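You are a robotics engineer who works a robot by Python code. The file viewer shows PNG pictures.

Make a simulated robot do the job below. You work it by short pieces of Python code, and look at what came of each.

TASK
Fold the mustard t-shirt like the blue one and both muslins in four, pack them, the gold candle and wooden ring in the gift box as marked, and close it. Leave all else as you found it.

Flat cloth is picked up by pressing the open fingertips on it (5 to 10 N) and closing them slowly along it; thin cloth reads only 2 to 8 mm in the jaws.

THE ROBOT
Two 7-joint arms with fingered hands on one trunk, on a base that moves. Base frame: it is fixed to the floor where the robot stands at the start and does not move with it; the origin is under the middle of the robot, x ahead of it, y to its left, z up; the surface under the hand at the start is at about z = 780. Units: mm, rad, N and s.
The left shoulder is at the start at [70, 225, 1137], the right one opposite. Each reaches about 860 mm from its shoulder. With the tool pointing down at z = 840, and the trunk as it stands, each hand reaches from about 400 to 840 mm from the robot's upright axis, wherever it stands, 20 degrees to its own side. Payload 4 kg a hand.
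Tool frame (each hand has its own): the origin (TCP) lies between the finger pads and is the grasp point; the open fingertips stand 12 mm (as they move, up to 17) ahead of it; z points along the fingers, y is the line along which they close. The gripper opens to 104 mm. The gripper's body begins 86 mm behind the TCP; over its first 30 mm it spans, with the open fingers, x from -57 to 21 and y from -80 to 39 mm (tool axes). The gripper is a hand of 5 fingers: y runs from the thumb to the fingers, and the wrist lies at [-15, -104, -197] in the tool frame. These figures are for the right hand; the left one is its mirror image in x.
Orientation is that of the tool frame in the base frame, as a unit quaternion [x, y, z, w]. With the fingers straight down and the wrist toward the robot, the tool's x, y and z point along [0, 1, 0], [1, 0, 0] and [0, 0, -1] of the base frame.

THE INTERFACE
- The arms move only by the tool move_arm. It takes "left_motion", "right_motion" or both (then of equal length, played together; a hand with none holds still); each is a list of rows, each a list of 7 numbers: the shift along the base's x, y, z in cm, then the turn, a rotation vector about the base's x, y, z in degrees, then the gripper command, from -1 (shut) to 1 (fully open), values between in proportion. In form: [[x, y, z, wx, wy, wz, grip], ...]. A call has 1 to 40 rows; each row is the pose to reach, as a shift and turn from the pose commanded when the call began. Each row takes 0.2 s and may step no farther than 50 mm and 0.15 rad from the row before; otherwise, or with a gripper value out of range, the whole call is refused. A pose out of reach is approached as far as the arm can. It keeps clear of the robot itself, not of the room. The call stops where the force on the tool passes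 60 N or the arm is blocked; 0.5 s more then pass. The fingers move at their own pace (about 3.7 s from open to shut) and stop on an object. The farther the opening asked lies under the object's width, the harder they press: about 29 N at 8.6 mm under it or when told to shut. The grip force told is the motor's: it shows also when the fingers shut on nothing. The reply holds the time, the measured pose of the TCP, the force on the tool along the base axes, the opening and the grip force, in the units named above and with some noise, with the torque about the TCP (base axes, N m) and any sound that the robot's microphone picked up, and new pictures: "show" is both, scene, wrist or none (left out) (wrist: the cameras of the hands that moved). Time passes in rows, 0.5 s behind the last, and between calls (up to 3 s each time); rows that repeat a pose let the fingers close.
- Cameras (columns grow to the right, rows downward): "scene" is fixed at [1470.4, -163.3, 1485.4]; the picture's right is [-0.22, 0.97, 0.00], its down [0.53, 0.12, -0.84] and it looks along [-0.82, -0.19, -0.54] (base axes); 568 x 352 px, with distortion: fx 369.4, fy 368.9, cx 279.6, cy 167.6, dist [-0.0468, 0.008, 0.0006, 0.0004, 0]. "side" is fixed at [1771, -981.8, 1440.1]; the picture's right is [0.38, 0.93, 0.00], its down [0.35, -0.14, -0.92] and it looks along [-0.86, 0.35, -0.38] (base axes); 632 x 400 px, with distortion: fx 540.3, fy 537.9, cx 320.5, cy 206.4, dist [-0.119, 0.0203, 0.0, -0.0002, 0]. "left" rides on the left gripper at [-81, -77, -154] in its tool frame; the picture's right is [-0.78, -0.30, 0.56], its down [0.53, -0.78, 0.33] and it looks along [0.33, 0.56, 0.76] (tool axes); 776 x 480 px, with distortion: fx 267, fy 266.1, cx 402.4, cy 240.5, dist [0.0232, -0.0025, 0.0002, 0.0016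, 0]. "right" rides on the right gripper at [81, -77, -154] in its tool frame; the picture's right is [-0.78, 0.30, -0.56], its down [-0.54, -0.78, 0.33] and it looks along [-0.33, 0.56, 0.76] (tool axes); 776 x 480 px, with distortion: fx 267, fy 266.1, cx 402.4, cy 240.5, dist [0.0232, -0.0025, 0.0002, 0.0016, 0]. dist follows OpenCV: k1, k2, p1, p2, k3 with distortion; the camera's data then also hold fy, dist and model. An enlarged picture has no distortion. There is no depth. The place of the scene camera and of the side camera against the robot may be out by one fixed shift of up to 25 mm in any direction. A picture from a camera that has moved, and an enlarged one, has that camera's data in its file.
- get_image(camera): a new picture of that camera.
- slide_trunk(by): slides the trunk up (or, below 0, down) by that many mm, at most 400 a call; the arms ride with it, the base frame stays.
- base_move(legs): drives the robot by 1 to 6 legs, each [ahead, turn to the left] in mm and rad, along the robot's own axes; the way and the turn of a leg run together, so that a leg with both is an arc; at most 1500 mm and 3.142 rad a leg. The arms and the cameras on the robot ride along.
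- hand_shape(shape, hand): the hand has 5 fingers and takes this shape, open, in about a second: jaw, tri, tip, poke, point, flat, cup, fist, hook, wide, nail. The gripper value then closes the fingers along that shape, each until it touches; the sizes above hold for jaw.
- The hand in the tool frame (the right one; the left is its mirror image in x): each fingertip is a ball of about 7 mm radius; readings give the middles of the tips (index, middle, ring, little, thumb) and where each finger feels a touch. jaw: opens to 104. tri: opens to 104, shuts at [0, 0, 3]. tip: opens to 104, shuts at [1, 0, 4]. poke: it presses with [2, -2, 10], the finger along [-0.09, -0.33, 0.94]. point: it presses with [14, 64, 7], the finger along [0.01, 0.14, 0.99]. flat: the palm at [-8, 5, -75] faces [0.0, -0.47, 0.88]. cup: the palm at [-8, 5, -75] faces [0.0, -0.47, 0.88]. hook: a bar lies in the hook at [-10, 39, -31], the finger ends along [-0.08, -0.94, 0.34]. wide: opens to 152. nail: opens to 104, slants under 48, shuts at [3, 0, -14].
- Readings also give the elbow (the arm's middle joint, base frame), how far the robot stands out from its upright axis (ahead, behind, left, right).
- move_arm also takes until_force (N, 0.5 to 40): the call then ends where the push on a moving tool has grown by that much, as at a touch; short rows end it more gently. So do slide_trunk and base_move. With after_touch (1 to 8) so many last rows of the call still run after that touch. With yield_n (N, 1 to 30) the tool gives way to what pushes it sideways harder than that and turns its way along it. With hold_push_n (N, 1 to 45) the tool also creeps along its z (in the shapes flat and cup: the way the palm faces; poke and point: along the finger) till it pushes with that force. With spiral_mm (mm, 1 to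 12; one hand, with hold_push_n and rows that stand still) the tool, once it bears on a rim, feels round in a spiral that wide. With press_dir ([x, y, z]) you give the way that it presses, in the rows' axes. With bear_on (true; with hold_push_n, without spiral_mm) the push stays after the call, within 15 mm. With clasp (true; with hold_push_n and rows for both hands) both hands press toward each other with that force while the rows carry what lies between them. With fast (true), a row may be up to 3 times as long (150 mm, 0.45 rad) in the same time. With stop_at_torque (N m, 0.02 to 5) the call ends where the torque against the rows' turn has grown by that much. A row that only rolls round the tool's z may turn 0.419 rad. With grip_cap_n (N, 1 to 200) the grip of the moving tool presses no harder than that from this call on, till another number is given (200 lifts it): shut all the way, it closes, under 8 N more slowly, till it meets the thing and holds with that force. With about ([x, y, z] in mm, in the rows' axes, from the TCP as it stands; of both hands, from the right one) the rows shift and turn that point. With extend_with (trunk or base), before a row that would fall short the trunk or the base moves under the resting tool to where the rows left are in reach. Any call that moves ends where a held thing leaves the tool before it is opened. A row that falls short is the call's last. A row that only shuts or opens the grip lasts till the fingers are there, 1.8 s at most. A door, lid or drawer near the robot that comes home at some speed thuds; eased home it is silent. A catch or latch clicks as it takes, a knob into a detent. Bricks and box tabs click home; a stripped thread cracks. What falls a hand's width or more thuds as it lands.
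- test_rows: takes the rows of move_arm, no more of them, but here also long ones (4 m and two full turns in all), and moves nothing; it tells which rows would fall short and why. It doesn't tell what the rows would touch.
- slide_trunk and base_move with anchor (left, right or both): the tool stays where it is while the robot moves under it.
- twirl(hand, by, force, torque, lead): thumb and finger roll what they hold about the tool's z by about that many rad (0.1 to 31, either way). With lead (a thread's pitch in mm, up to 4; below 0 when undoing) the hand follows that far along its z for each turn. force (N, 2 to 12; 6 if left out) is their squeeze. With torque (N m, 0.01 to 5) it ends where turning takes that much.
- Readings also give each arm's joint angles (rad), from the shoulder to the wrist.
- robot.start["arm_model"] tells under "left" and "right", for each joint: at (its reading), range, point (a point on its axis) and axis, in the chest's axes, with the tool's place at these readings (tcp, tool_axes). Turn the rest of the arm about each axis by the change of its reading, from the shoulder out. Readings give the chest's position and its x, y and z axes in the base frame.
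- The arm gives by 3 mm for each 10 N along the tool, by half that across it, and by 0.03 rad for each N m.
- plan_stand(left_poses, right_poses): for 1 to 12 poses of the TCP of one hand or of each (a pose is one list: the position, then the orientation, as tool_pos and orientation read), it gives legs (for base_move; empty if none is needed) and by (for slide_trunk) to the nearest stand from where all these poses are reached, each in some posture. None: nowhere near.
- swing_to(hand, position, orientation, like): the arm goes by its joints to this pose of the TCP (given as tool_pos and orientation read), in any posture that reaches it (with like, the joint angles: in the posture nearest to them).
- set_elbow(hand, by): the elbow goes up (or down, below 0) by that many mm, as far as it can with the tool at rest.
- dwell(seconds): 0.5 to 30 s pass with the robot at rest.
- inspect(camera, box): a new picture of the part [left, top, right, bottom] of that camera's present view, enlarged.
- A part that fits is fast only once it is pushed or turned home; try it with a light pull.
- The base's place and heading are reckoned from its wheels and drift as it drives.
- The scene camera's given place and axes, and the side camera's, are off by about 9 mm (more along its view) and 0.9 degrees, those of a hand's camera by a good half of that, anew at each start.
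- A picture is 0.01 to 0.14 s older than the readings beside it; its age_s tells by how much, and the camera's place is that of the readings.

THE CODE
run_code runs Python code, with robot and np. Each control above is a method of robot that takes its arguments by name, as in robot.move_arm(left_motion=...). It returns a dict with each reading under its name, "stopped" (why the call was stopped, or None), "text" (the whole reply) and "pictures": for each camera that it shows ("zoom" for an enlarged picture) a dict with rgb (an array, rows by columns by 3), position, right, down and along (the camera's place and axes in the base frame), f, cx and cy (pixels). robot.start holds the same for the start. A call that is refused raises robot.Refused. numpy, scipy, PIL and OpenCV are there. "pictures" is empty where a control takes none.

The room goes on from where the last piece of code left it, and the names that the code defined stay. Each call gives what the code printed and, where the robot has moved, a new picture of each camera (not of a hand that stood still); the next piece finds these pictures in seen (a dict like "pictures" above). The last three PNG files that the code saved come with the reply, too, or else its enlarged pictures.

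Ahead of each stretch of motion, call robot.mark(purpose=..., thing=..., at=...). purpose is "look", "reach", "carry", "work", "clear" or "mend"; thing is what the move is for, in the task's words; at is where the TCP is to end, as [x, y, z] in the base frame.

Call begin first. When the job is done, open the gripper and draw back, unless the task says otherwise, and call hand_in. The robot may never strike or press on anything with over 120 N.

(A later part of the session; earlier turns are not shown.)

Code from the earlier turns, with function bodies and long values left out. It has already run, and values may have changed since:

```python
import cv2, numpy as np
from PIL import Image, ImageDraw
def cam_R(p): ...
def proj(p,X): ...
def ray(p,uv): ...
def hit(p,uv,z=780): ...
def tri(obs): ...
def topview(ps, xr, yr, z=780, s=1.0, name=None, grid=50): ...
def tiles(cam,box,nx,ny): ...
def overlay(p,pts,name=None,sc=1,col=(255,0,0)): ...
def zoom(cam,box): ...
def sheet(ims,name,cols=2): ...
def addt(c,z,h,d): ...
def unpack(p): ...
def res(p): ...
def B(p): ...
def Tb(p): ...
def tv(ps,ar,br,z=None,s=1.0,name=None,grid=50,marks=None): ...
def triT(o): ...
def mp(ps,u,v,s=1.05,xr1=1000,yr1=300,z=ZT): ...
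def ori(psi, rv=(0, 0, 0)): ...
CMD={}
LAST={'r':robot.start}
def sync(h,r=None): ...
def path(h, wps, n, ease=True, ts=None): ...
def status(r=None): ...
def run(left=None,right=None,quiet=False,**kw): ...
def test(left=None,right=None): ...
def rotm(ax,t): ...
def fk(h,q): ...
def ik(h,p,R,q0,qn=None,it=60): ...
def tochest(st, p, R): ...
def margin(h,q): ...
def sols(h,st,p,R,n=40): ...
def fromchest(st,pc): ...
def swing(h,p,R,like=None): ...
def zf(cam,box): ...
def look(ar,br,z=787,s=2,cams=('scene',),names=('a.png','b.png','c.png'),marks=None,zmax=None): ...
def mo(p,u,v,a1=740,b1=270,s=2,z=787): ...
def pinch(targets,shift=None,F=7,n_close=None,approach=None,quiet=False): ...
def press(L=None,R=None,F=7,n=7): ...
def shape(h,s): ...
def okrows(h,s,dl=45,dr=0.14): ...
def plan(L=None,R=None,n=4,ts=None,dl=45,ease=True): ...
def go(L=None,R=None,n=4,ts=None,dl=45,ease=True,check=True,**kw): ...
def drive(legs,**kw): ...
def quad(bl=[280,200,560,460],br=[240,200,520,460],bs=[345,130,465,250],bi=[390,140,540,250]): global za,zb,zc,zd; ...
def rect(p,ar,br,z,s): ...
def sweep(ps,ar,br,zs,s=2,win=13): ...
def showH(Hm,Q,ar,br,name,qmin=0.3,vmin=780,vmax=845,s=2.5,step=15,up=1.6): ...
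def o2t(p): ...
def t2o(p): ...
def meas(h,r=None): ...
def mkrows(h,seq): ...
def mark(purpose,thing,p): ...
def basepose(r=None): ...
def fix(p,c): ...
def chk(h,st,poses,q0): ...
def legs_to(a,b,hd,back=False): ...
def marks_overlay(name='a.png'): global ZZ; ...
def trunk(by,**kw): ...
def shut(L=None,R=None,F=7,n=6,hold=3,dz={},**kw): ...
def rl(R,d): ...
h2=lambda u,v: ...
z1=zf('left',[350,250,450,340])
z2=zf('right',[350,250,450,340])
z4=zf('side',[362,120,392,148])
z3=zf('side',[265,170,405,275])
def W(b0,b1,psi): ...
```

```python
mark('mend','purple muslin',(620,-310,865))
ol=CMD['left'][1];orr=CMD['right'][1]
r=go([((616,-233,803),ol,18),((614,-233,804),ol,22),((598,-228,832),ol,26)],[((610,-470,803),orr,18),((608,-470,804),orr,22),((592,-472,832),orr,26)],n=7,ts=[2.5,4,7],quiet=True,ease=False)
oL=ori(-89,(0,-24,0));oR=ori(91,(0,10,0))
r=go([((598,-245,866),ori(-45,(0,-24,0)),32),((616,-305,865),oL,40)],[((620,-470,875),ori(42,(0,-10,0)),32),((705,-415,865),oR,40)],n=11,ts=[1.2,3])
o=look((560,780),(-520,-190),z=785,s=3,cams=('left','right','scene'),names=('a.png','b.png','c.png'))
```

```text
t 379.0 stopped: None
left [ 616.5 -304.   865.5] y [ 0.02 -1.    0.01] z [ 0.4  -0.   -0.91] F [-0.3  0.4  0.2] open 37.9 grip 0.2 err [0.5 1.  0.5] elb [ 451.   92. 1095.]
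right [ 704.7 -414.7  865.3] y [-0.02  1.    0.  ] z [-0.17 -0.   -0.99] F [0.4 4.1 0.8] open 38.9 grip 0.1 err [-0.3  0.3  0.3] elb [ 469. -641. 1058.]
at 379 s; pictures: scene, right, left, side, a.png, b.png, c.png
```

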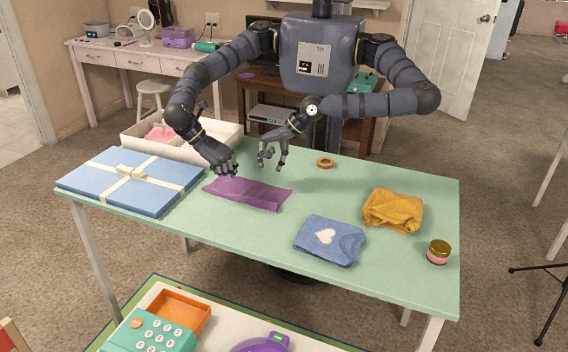

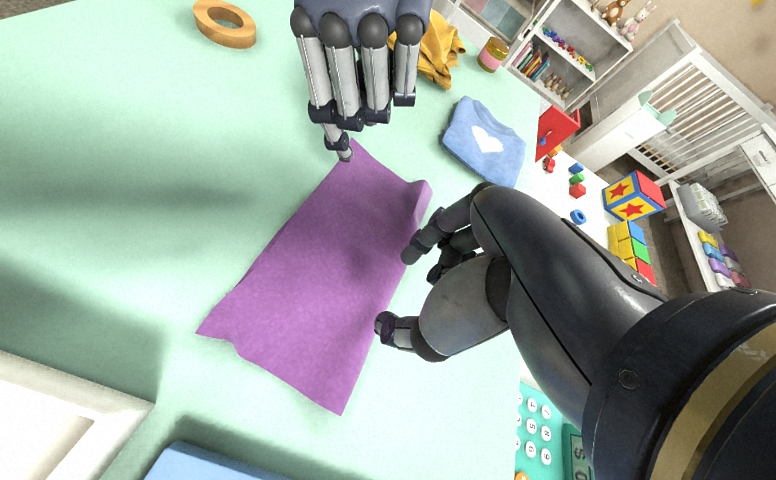

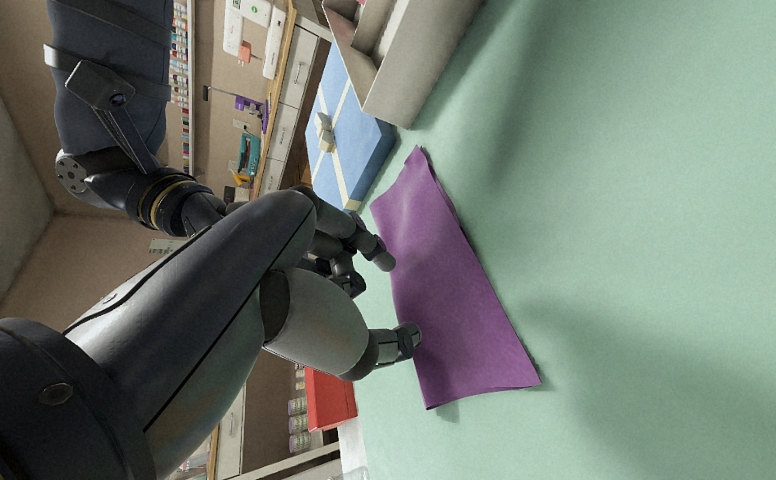

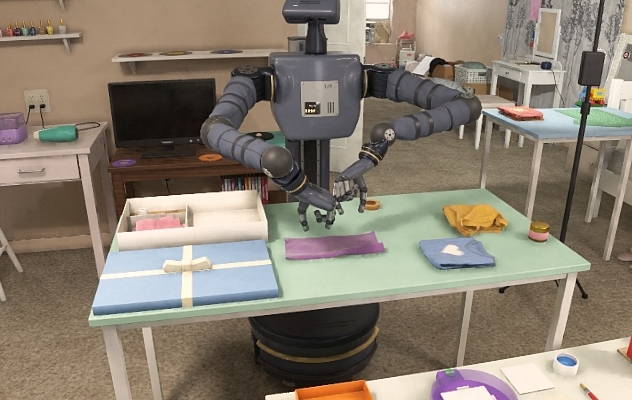

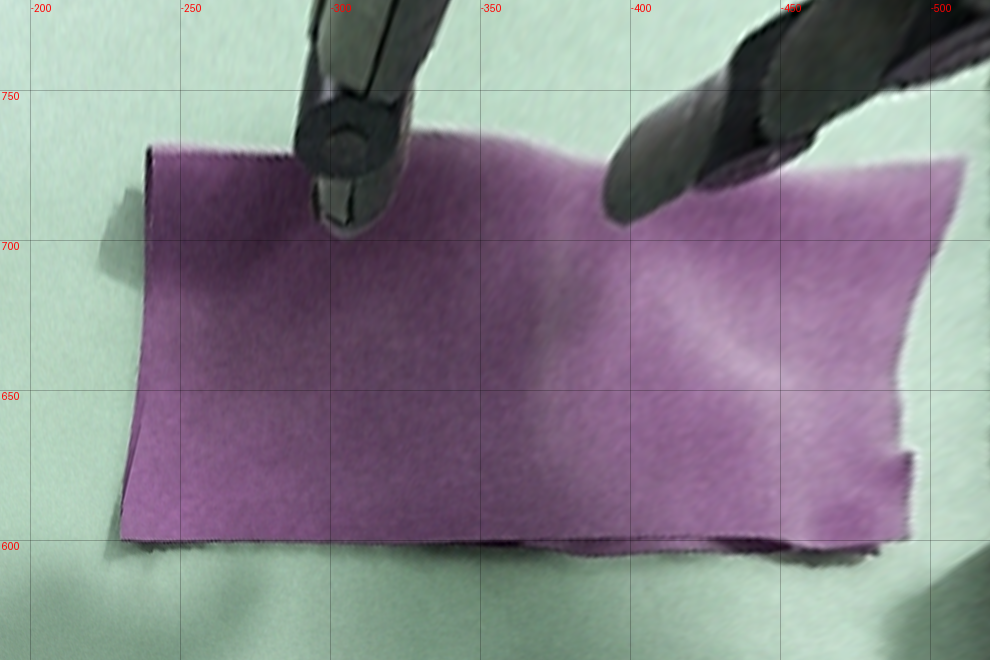

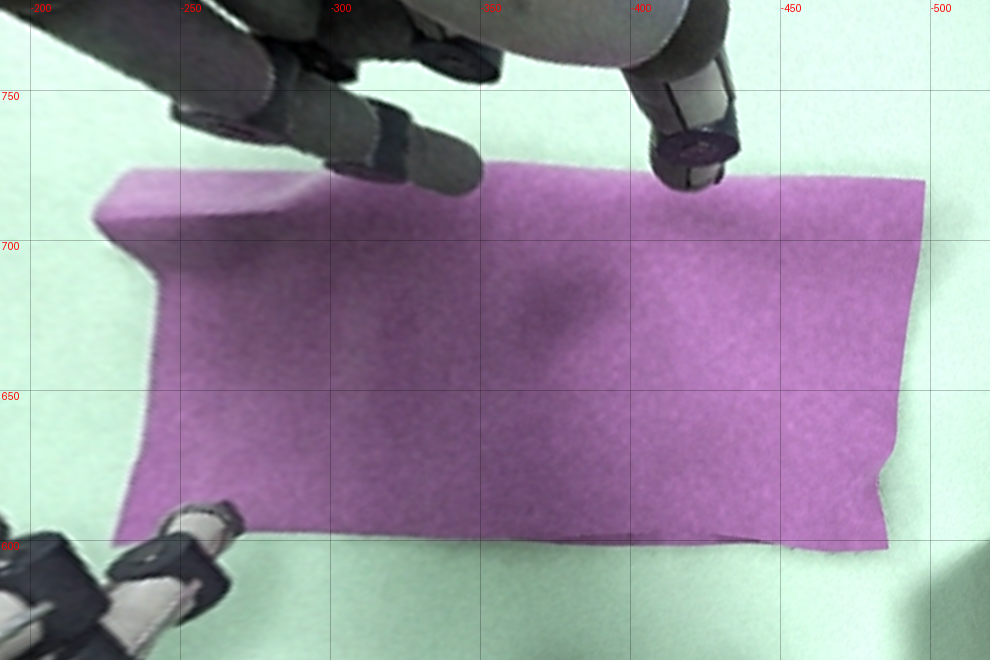

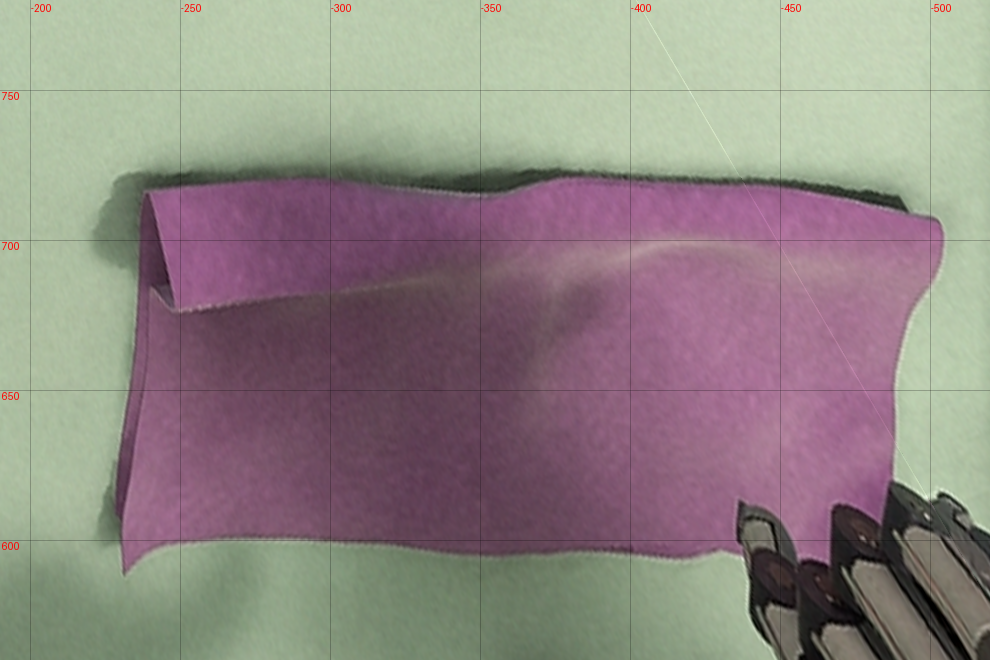

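```python
mark('mend','purple muslin',(614,-360,795))
r=go([((614,-352,832),oL,42),((613.5,-360,802),oL,42)],[((705,-368,832),oR,42),((705,-360,802),oR,42)],n=6,quiet=True)
r=press(True,True,F=8,n=7);status()
r=shut((0,0,0),(0,0,0),F=8,n=10,grip_cap_n=14)
quad(bs=[220,150,310,215],bi=[280,205,395,275])
```

```text
t 383.1 stopped: None
left [ 618.8 -360.8  792.5] y [ 0.02 -1.    0.01] z [ 0.41 -0.   -0.91] F [-1.1  1.9  8.5] open 41.8 grip 0.0 err [ 5.3 -0.8  0. ] elb [ 468.   35. 1042.]
right [ 702.7 -358.8  792.8] y [-0.02  1.   -0.  ] z [-0.17 -0.   -0.99] F [0.9 2.3 8.3] open 42.1 grip 0.0 err [-2.3  1.2  0. ] elb [ 474. -592. 1027.]
t 387.6 stopped: None
left [ 620.4 -362.2  791.6] y [ 0.01 -1.    0.01] z [ 0.41 -0.01 -0.91] F [ 0.9 -1.5  9.4] open 11.8 grip 13.1 err [ 6.9 -2.2  3.8] elb [ 468.   35. 1041.]
right [ 701.6 -359.3  791.4] y [-0.02  1.    0.  ] z [-0.17  0.   -0.99] F [0.5 2.4 8.4] open 10.2 grip 13.8 err [-3.4  0.7  3.4] elb [ 473. -592. 1026.]
at 388 s; pictures: scene, right, left, side, a.png
```

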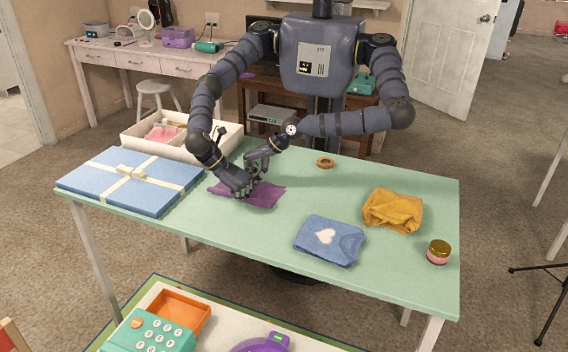

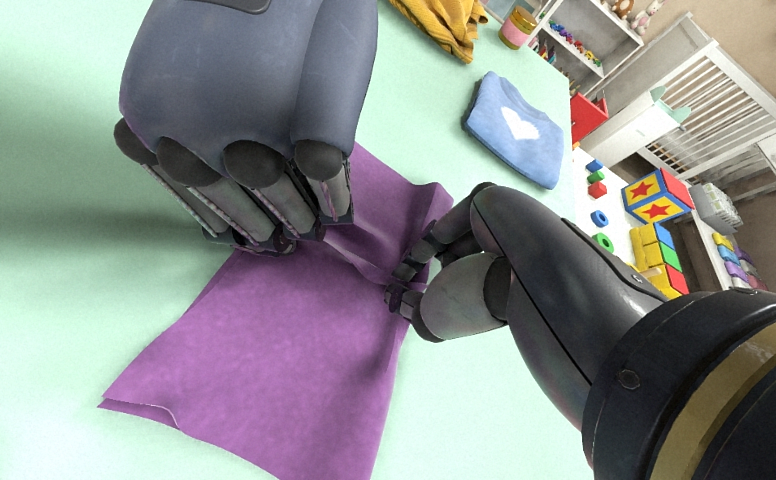

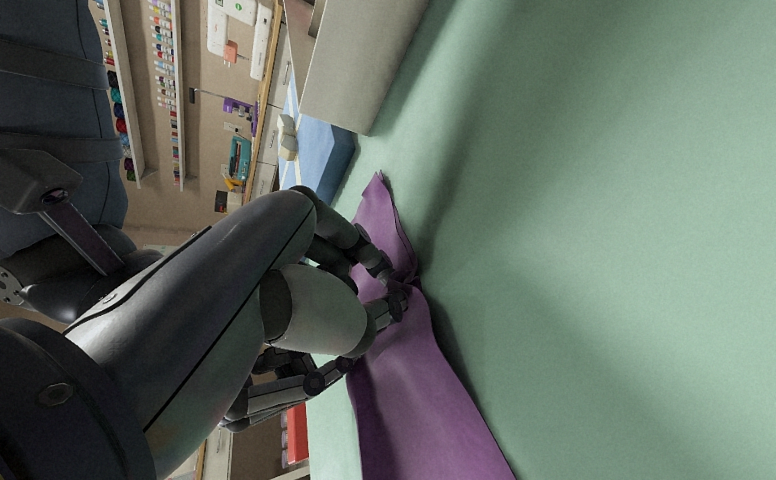

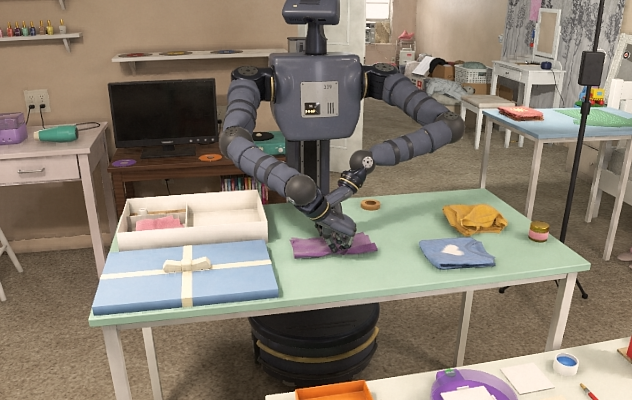

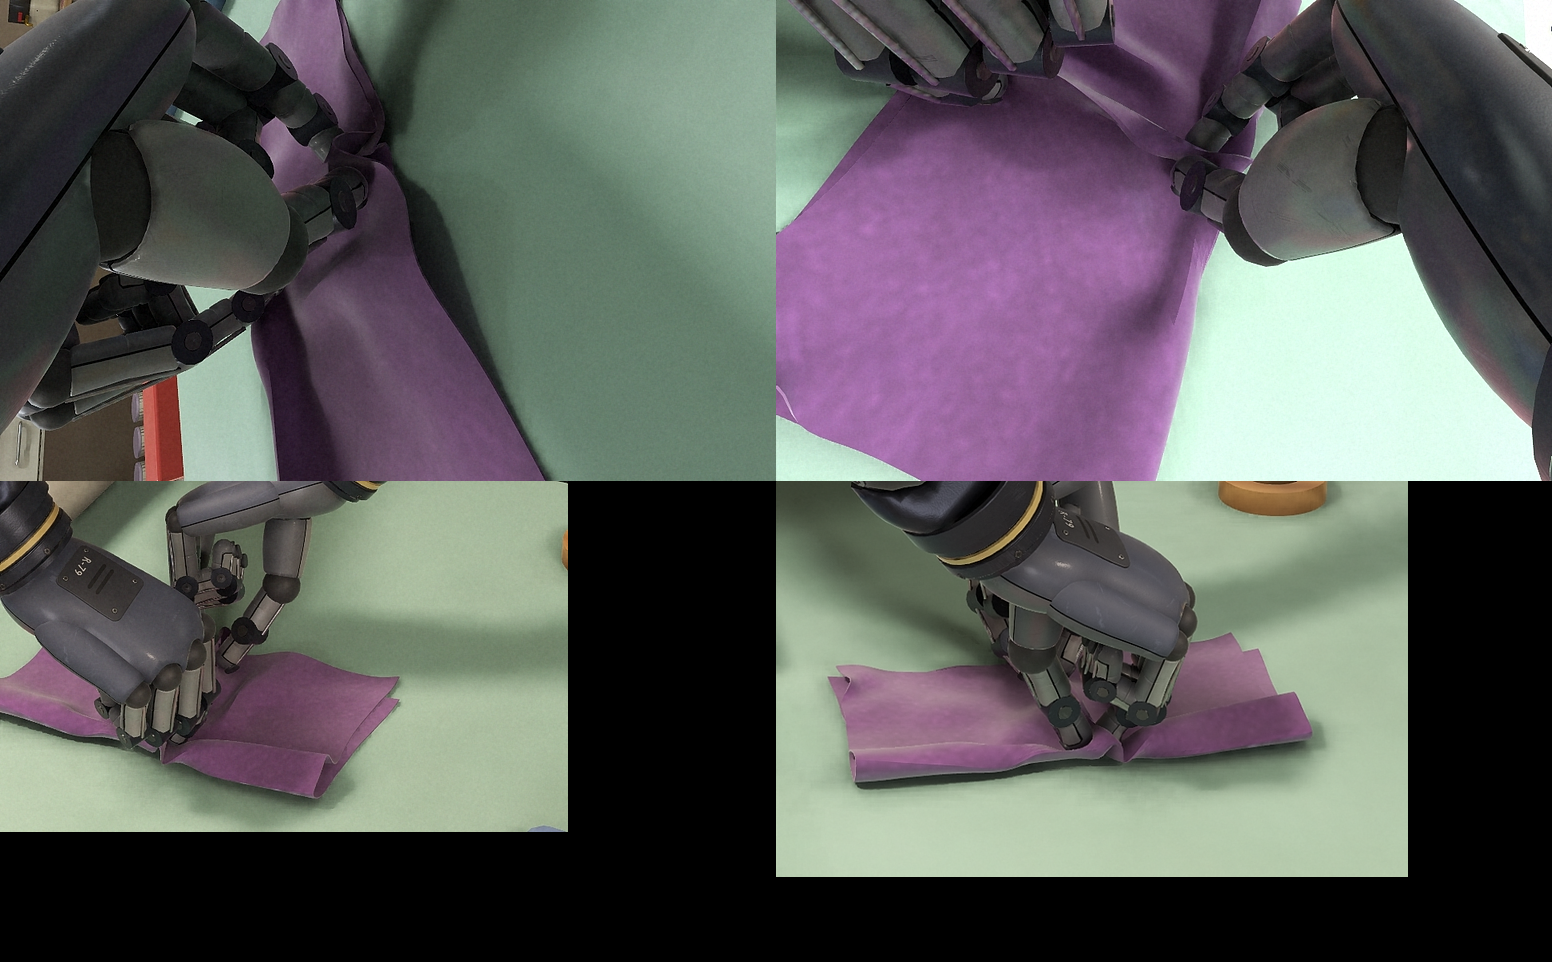

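```python
mark('mend','purple muslin',(620,-250,934))
def W(a_,b_,o): return [((a_,b_,830),o,None),((a_,-345,900),o,None),((a_,-300,932),rl(o,6),None),((a_,-250,934),rl(o,15),None)]
r=go(W(619,-361.5,oL),W(703,-360,oR),n=15,ts=[1.7,3.7,5.2,6.7])
quad(bl=[360,230,560,370],br=[200,200,420,390],bs=[245,140,315,215],bi=[345,180,415,260])
```

```text
t 391.2 stopped: None
left [ 626.7 -249.7  931.3] y [ 0.01 -0.97 -0.25] z [ 0.4   0.24 -0.88] F [-0.2  1.4 -0.5] open 8.2 grip 6.5 err [ 7.7  0.3 -2.7] elb [ 453.   95. 1154.]
right [ 700.2 -249.7  933.3] y [-0.01  0.96  0.26] z [-0.17  0.26 -0.95] F [-0.6 -0.1  0.2] open 9.9 grip 14.1 err [-2.8  0.3 -0.7] elb [ 489. -565. 1062.]
at 392 s; pictures: scene, right, left, side, a.png
```

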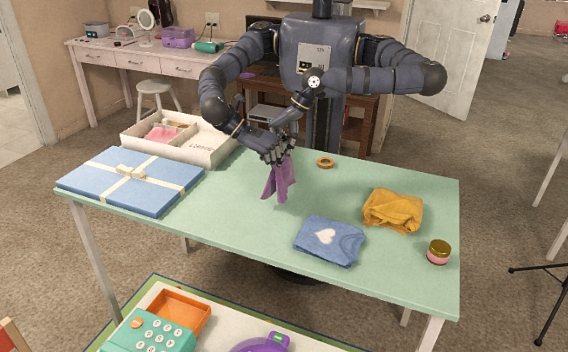

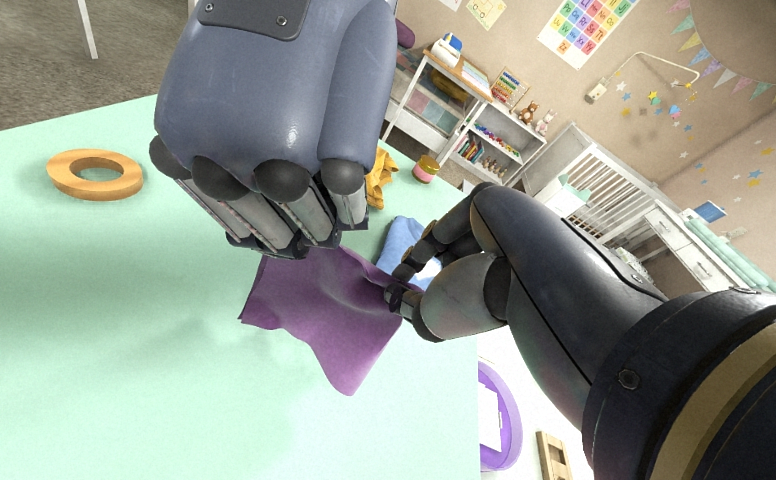

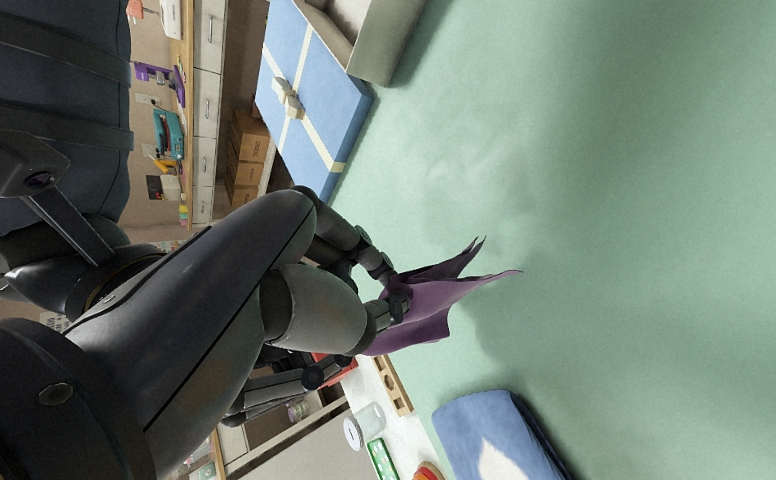

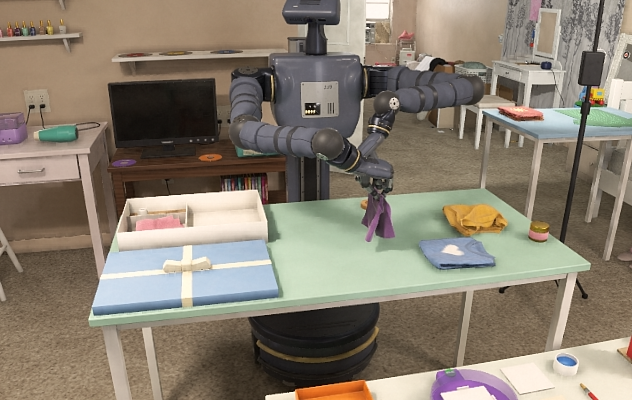

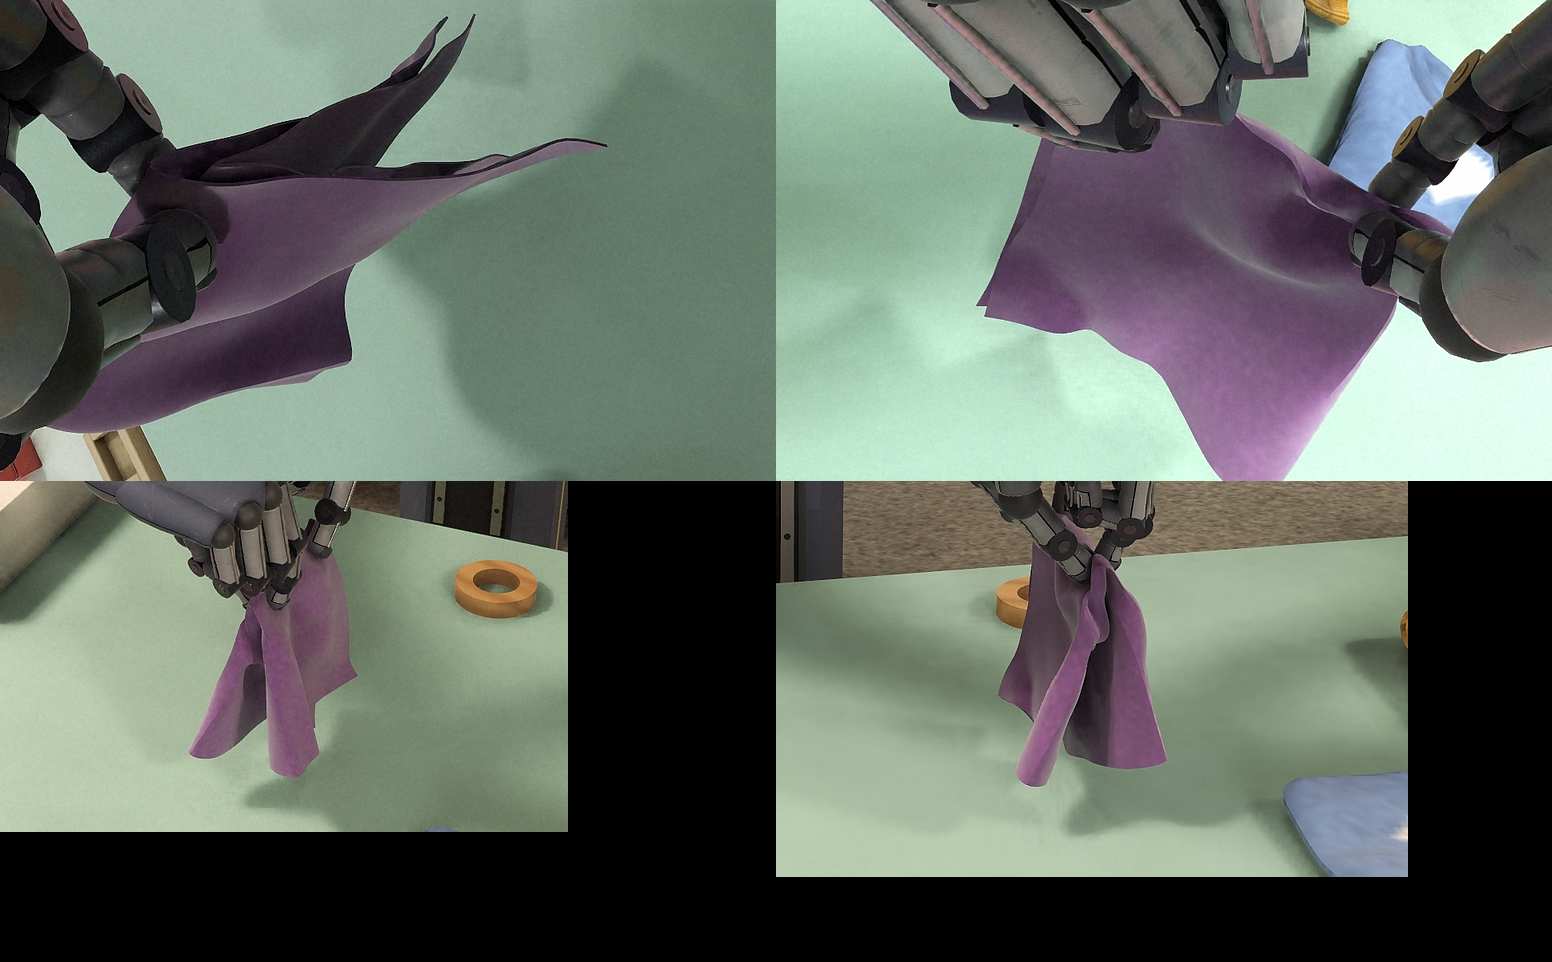

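```python
CMD['left'][0]=meas('left')[0].copy();CMD['right'][0]=meas('right')[0].copy()
mark('mend','purple muslin',(703,-400,838))
def W(a_,o,k): return [((a_,-258,918),rl(o,18),None),((a_,-282,896),rl(o,21),None),((a_,-335,864),rl(o,24),None),((a_,-402,838),rl(o,k),None)]
r=go(W(622,oL,26),W(703,oR,26),n=15,ts=[1,2,3.4,5.2])
quad(bl=[350,230,600,460],br=[250,200,470,360],bs=[215,140,300,210],bi=[285,195,385,270])
```

```text
t 395.3 stopped: None
left [ 622.2 -402.2  837.8] y [ 0.01 -0.9  -0.43] z [ 0.41  0.39 -0.82] F [ 0.2  2.4 -0.3] open 8.2 grip 6.5 err [ 0.2 -0.2 -0.2] elb [ 503.  -87. 1112.]
right [ 702.9 -401.9  837.6] y [-0.01  0.9   0.44] z [-0.18  0.43 -0.89] F [-0.6  2.4  0.5] open 9.9 grip 14.7 err [-0.1  0.1 -0.4] elb [ 451. -638. 1002.]
at 395 s; pictures: scene, right, left, side, a.png
```

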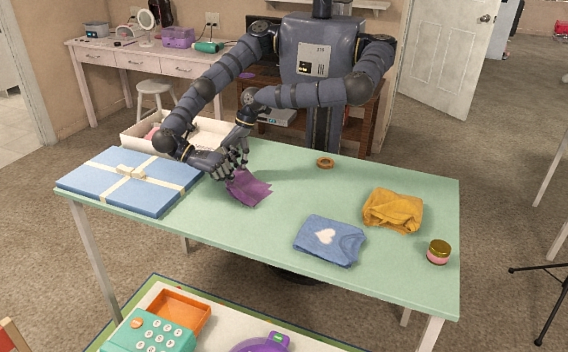

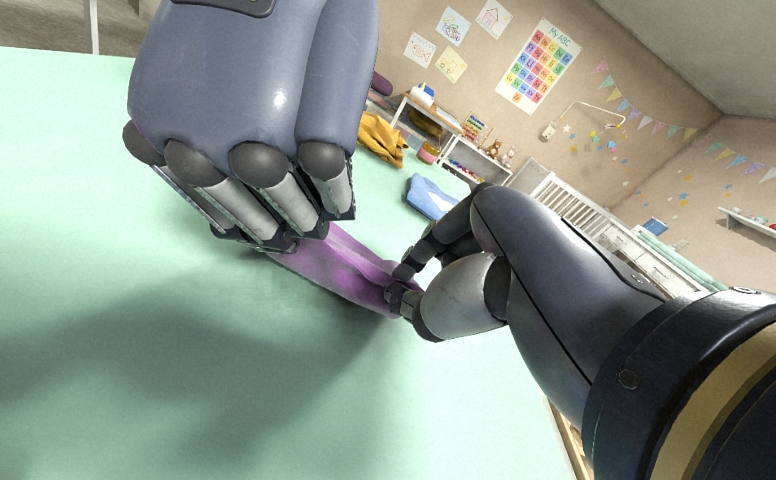

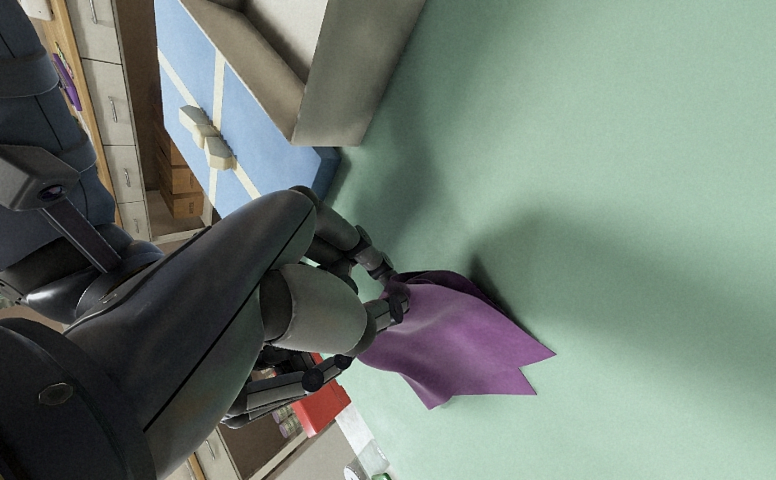

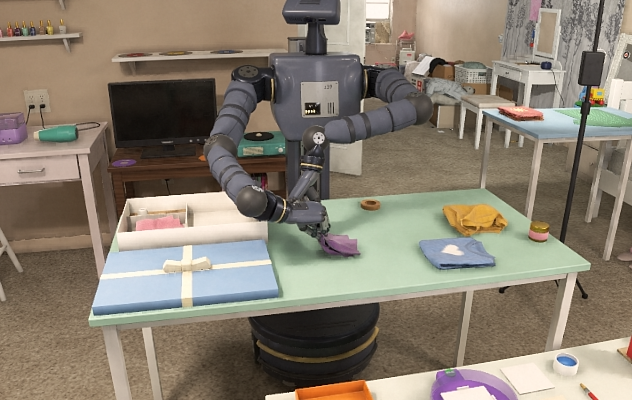

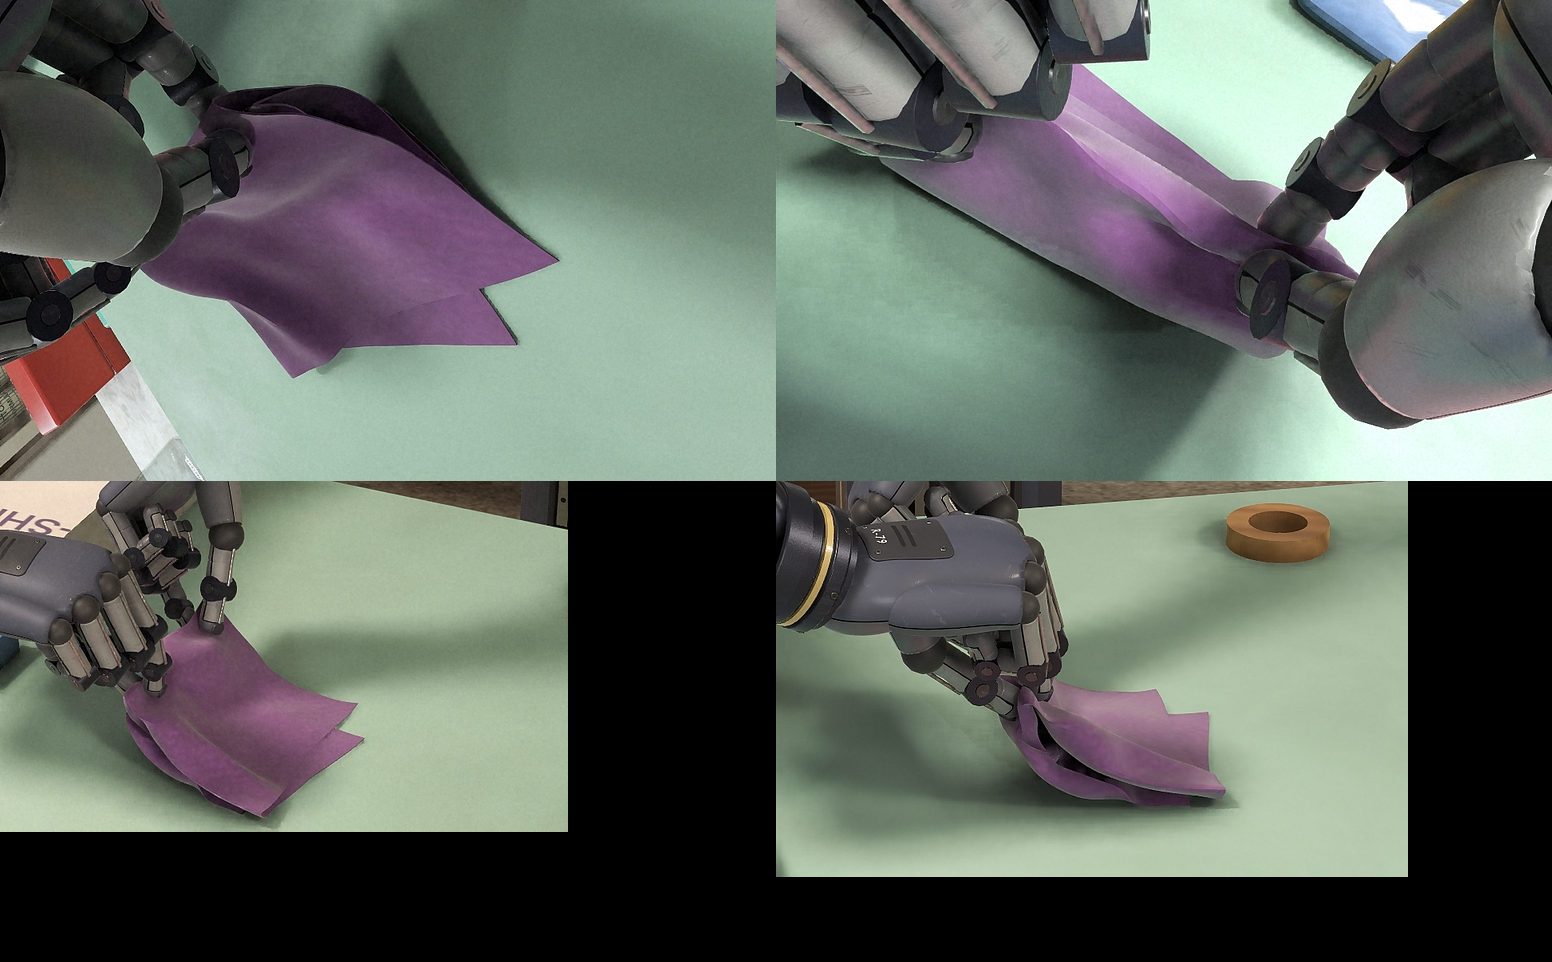

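```python
R0=CMD['right'][1];p0=CMD['right'][0].copy()
R1=rl(ori(91,(0,24,0)),30);y1=R1.as_matrix()[:,1];dn=np.array([0,0.52,-0.85])
p1=np.array([672.,p0[1],p0[2]])+dn*15+y1*4
mark('mend','purple muslin',p1)
a=plan(R=[(p0+R0.as_matrix()[:,1]*4,R0,27),(p1,R1,28)],n=9,ts=[3.5,9],ease=False)
t=test(right=a['right'])
if 'every row is in reach' in t['text']:
    r=run(**a)
    quad(bl=[330,230,560,430],br=[300,210,470,350],bs=[215,140,300,210],bi=[285,195,385,270])
```

```text
every row is in reach
right fingertips at the last pose, as now bent (base frame): [[596.0, -491.0, 830.0], [624.0, -529.0, 870.0], [642.0, -533.0, 869.0], [654.0, -536.0, 867.0], [594.0, -503.0, 824.0]]
t 397.8 stopped: None
left [ 622.4 -402.1  837.8] y [ 0.01 -0.9  -0.43] z [ 0.4   0.4  -0.82] F [ 0.3  2.2 -0.2] open 8.2 grip 6.4 err [ 0.4 -0.1 -0.2] elb [ 502.  -90. 1112.]
right [ 672.  -391.1  827.4] y [-0.02  0.86  0.51] z [-0.41  0.46 -0.79] F [0.9 2.  0.1] open 29.0 grip 0.1 err [ 0.1 -0.4  0.1] elb [ 469. -582. 1009.]
at 398 s; pictures: scene, right, side, a.png
```

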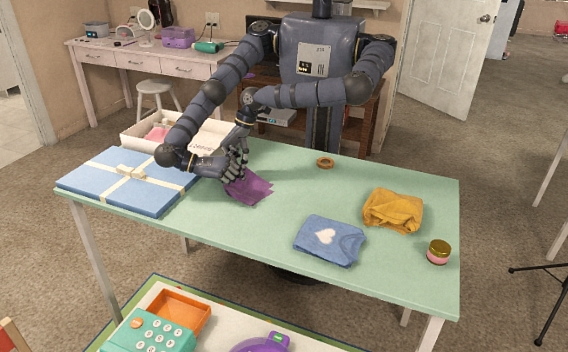

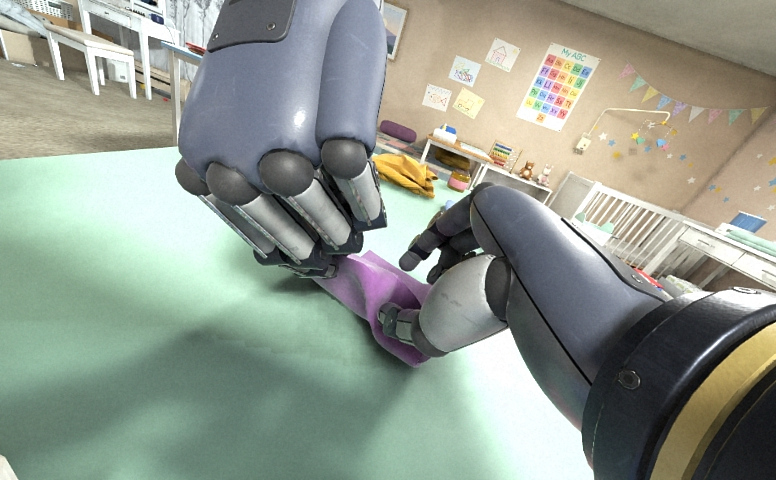

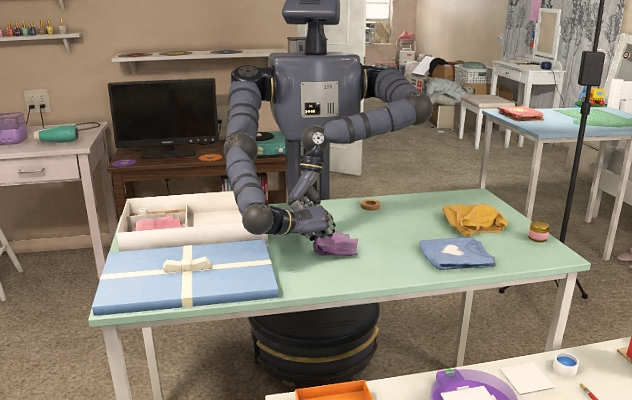

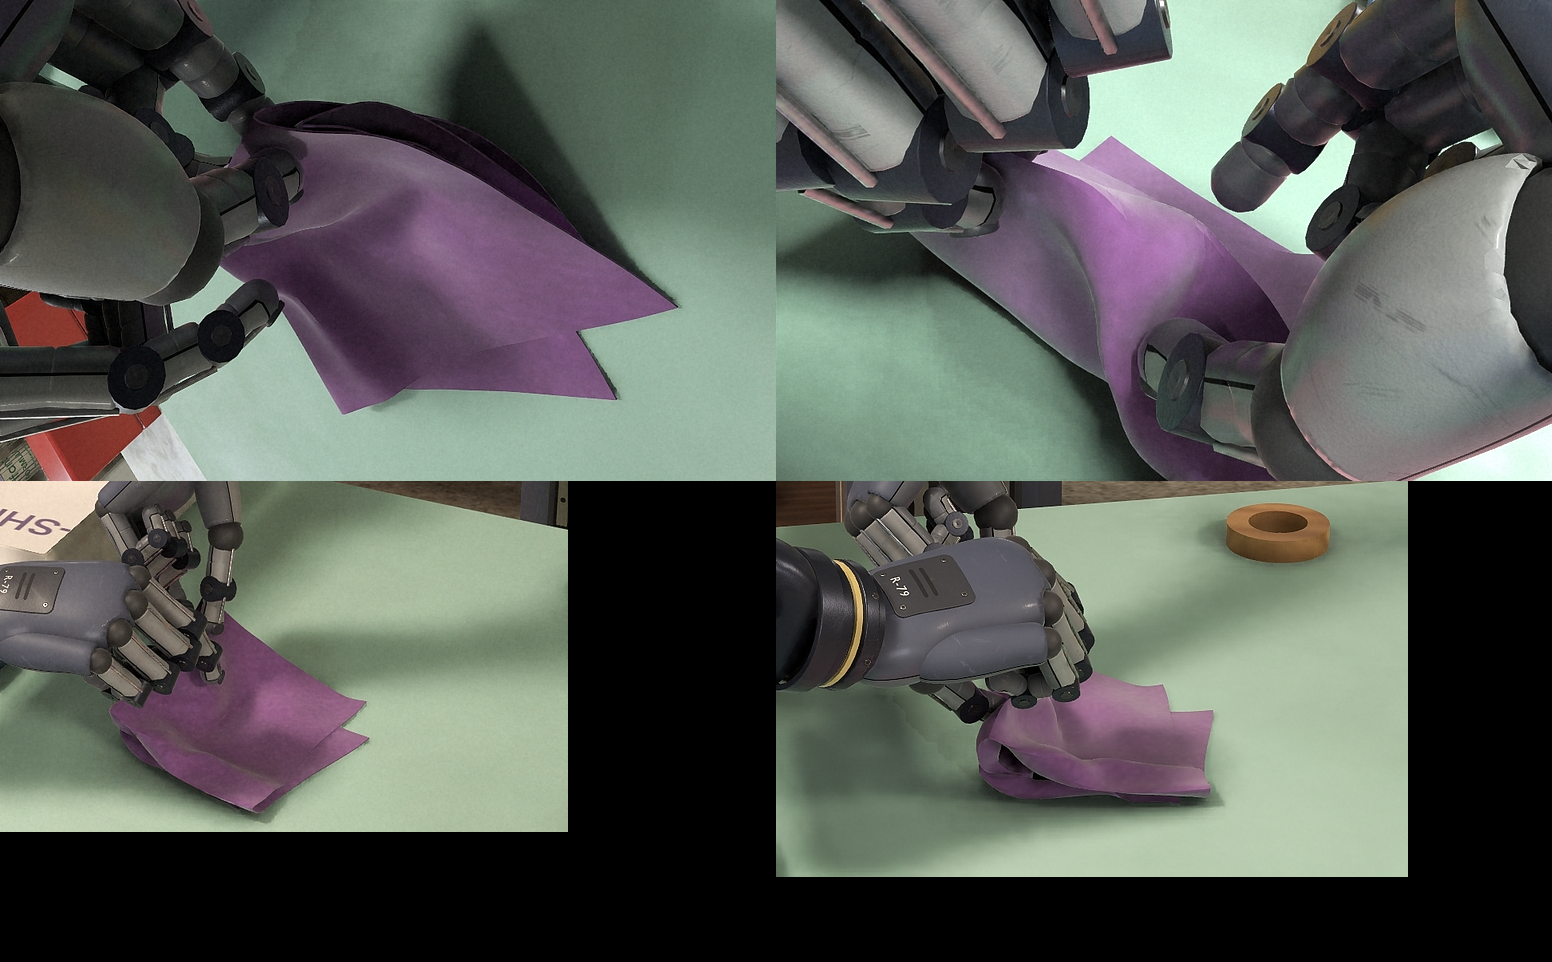

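```python
z1=zf('left',[330,220,480,380]);z2=zf('right',[290,220,470,390]);z3=zf('scene',[220,160,265,205]);z4=zf('side',[300,222,350,260])
sheet([Image.fromarray(z['rgb']) for z in(z1,z2,z3,z4)],'a.png')
r=LAST['r'];p,R=meas('right');ft=np.array(r['right_fingertips'])
tips=p+R.apply(ft[[0,4]]);print(np.round(tips,1))
for z in (z1,z2,z3,z4): print(np.round(proj(z,B(tips))).tolist())
for pt in [(672,-425,783),(672,-425,800),(715,-425,783),(715,-425,800),(622,-402,783)]:
    print(pt,[np.round(proj(z,B([pt])))[0].tolist() for z in (z2,z3,z4)])
```

```text
[[ 670.3 -372.1  835.1]
 [ 672.  -408.3  814.7]]
[[345.0, 404.0], [312.0, 256.0]]
[[466.0, 121.0], [418.0, 266.0]]
[[278.0, 150.0], [198.0, 174.0]]
[[368.0, 97.0], [228.0, 186.0]]
(672, -425, 783) [[360.0, 410.0], [167.0, 228.0], [164.0, 305.0]]
(672, -425, 800) [[381.0, 362.0], [164.0, 194.0], [163.0, 245.0]]
(715, -425, 783) [[531.0, 482.0], [114.0, 286.0], [198.0, 384.0]]
(715, -425, 800) [[560.0, 436.0], [111.0, 252.0], [198.0, 322.0]]
(622, -402, 783) [[209.0, 265.0], [273.0, 176.0], [212.0, 212.0]]
at 398 s; pictures: a.png
```

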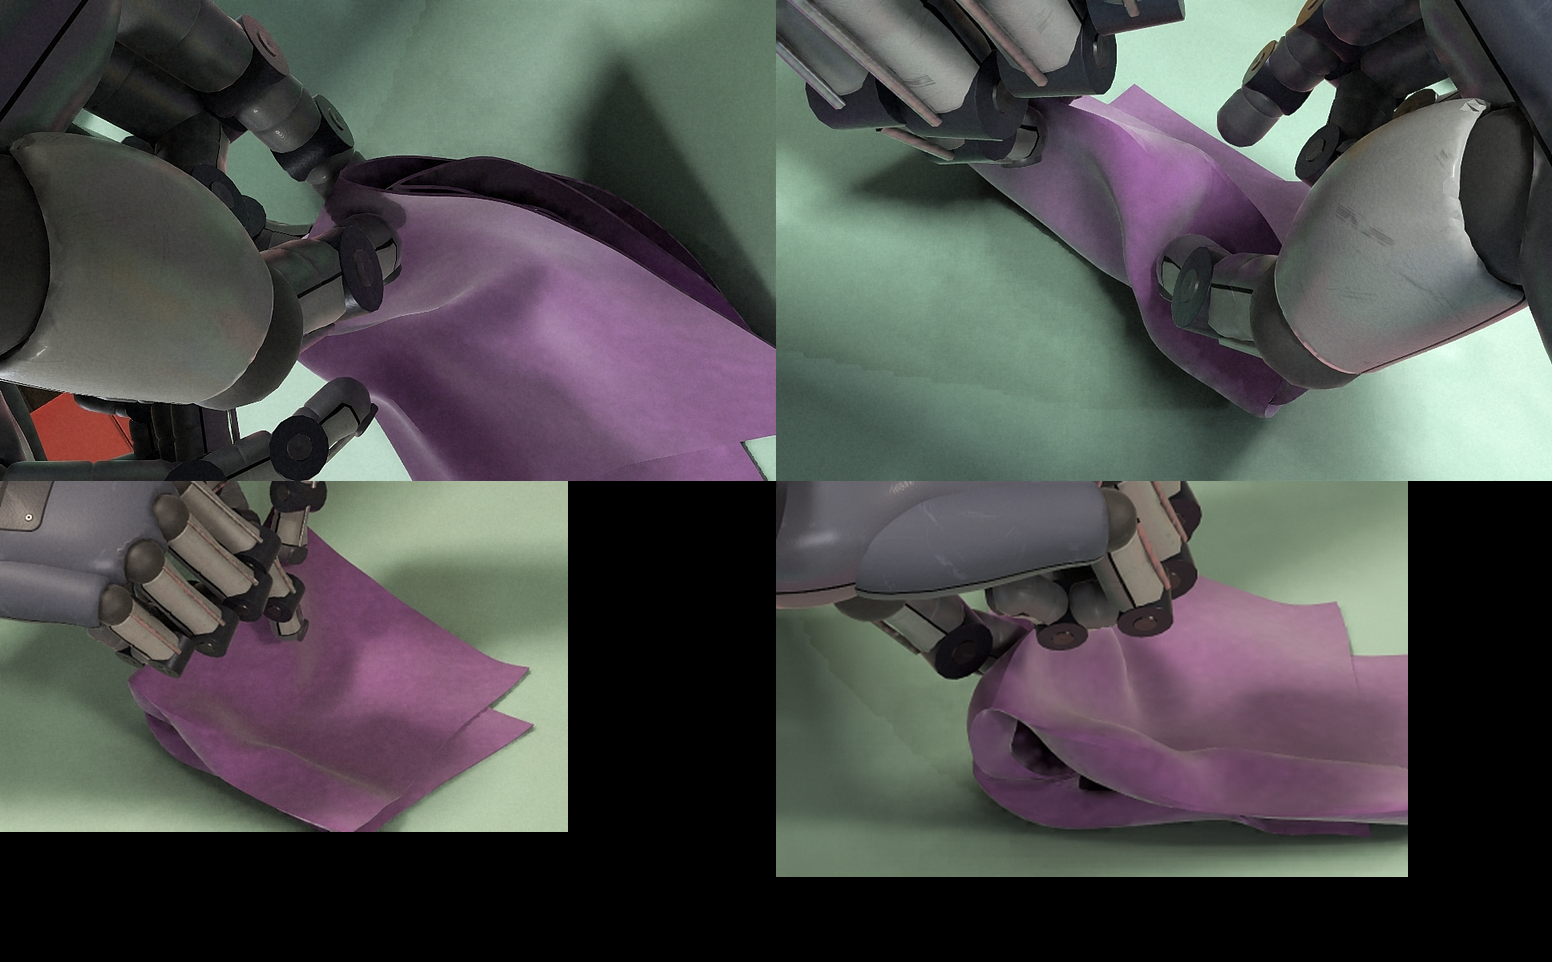

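```python
def hit_a(pic,uv,a_):
    o=Tb(pic['position']);q=Tb(hit(pic,uv,800));d=q-o
    return np.round(o+d*(a_-o[0])/d[0],1)
for uv in [(400,145),(440,175),(470,210),(495,240)]:
    print(uv,[hit_a(z2,uv,a_).tolist() for a_ in (660,672,684)])
for uv in [(297,358),(305,340),(330,205)]:
    print('L',uv,[hit_a(z1,uv,a_).tolist() for a_ in (660,672,684)])
for uv in [(1033-776,627-481),(1010-776,655-481),(975-776,700-481),(1122-776,700-481)]:
    print('S',uv,[hit_a(z4,uv,a_).tolist() for a_ in (660,684,715)])
```

```text
(400, 145) [[[660.0, -552.1, 930.9]], [[672.0, -540.1, 942.9]], [[684.0, -528.1, 954.9]]]
(440, 175) [[[660.0, -552.1, 930.9]], [[672.0, -540.1, 942.9]], [[684.0, -528.1, 954.9]]]
(470, 210) [[[660.0, -552.1, 930.9]], [[672.0, -540.1, 942.9]], [[684.0, -528.1, 954.9]]]
(495, 240) [[[660.0, -552.1, 930.9]], [[672.0, -540.1, 942.9]], [[684.0, -528.1, 954.9]]]
L (297, 358) [[[660.0, -207.1, 1133.4]], [[672.0, -195.1, 1145.4]], [[684.0, -183.1, 1157.4]]]
L (305, 340) [[[660.0, -207.1, 1133.4]], [[672.0, -195.1, 1145.4]], [[684.0, -183.1, 1157.4]]]
L (330, 205) [[[660.0, -207.1, 1133.4]], [[672.0, -195.1, 1145.4]], [[684.0, -183.1, 1157.4]]]
S (257, 146) [[[660.0, -1921.2, 177.5]], [[684.0, -1897.2, 201.5]], [[715.0, -1866.2, 232.5]]]
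S (234, 174) [[[660.0, -1921.2, 177.5]], [[684.0, -1897.2, 201.5]], [[715.0, -1866.2, 232.5]]]
S (199, 219) [[[660.0, -1921.2, 177.5]], [[684.0, -1897.2, 201.5]], [[715.0, -1866.2, 232.5]]]
S (346, 219) [[[660.0, -1921.2, 177.5]], [[684.0, -1897.2, 201.5]], [[715.0, -1866.2, 232.5]]]
at 398 s; pictures: none, as the robot has not moved
```

```python
def hit_a(pic,uv,a_):
    o=np.ravel(Tb(pic['position']));q=np.ravel(Tb(hit(pic,uv,800)));d=q-o
    return np.round(o+d*(a_-o[0])/d[0],1)
for uv in [(400,145),(440,175),(470,210),(495,240)]:
    print(uv,[np.round(np.ravel(Tb(hit(z2,uv,z)))).tolist() for z in (810,820,830)])
for uv in [(297,358),(305,340),(330,205)]:
    print('L',uv,[np.round(np.ravel(Tb(hit(z1,uv,z)))).tolist() for z in (810,820,830)])
for uv in [(1033-776,627-481),(1010-776,655-481),(975-776,700-481),(1122-776,700-481)]:
    print('S',uv,[hit_a(z4,uv,a_).tolist() for a_ in (660,684,715)])
```

```text
(400, 145) [[655.0, -357.0, 810.0], [656.0, -372.0, 820.0], [657.0, -387.0, 830.0]]
(440, 175) [[670.0, -363.0, 810.0], [669.0, -378.0, 820.0], [669.0, -393.0, 830.0]]
(470, 210) [[681.0, -373.0, 810.0], [680.0, -387.0, 820.0], [678.0, -401.0, 830.0]]
(495, 240) [[690.0, -382.0, 810.0], [688.0, -395.0, 820.0], [686.0, -408.0, 830.0]]
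L (297, 358) [[715.0, -390.0, 810.0], [699.0, -389.0, 820.0], [684.0, -389.0, 830.0]]
L (305, 340) [[705.0, -393.0, 810.0], [691.0, -392.0, 820.0], [676.0, -391.0, 830.0]]
L (330, 205) [[658.0, -415.0, 810.0], [646.0, -413.0, 820.0], [634.0, -411.0, 830.0]]
S (257, 146) [[660.0, -398.4, 819.3], [684.0, -403.7, 830.9], [715.0, -410.5, 846.0]]
S (234, 174) [[660.0, -404.3, 812.0], [684.0, -409.5, 823.8], [715.0, -416.2, 839.1]]
S (199, 219) [[660.0, -413.4, 800.3], [684.0, -418.4, 812.3], [715.0, -424.8, 827.9]]
S (346, 219) [[660.0, -375.1, 796.5], [684.0, -380.8, 808.5], [715.0, -388.2, 824.2]]
at 398 s; pictures: none, as the robot has not moved
```

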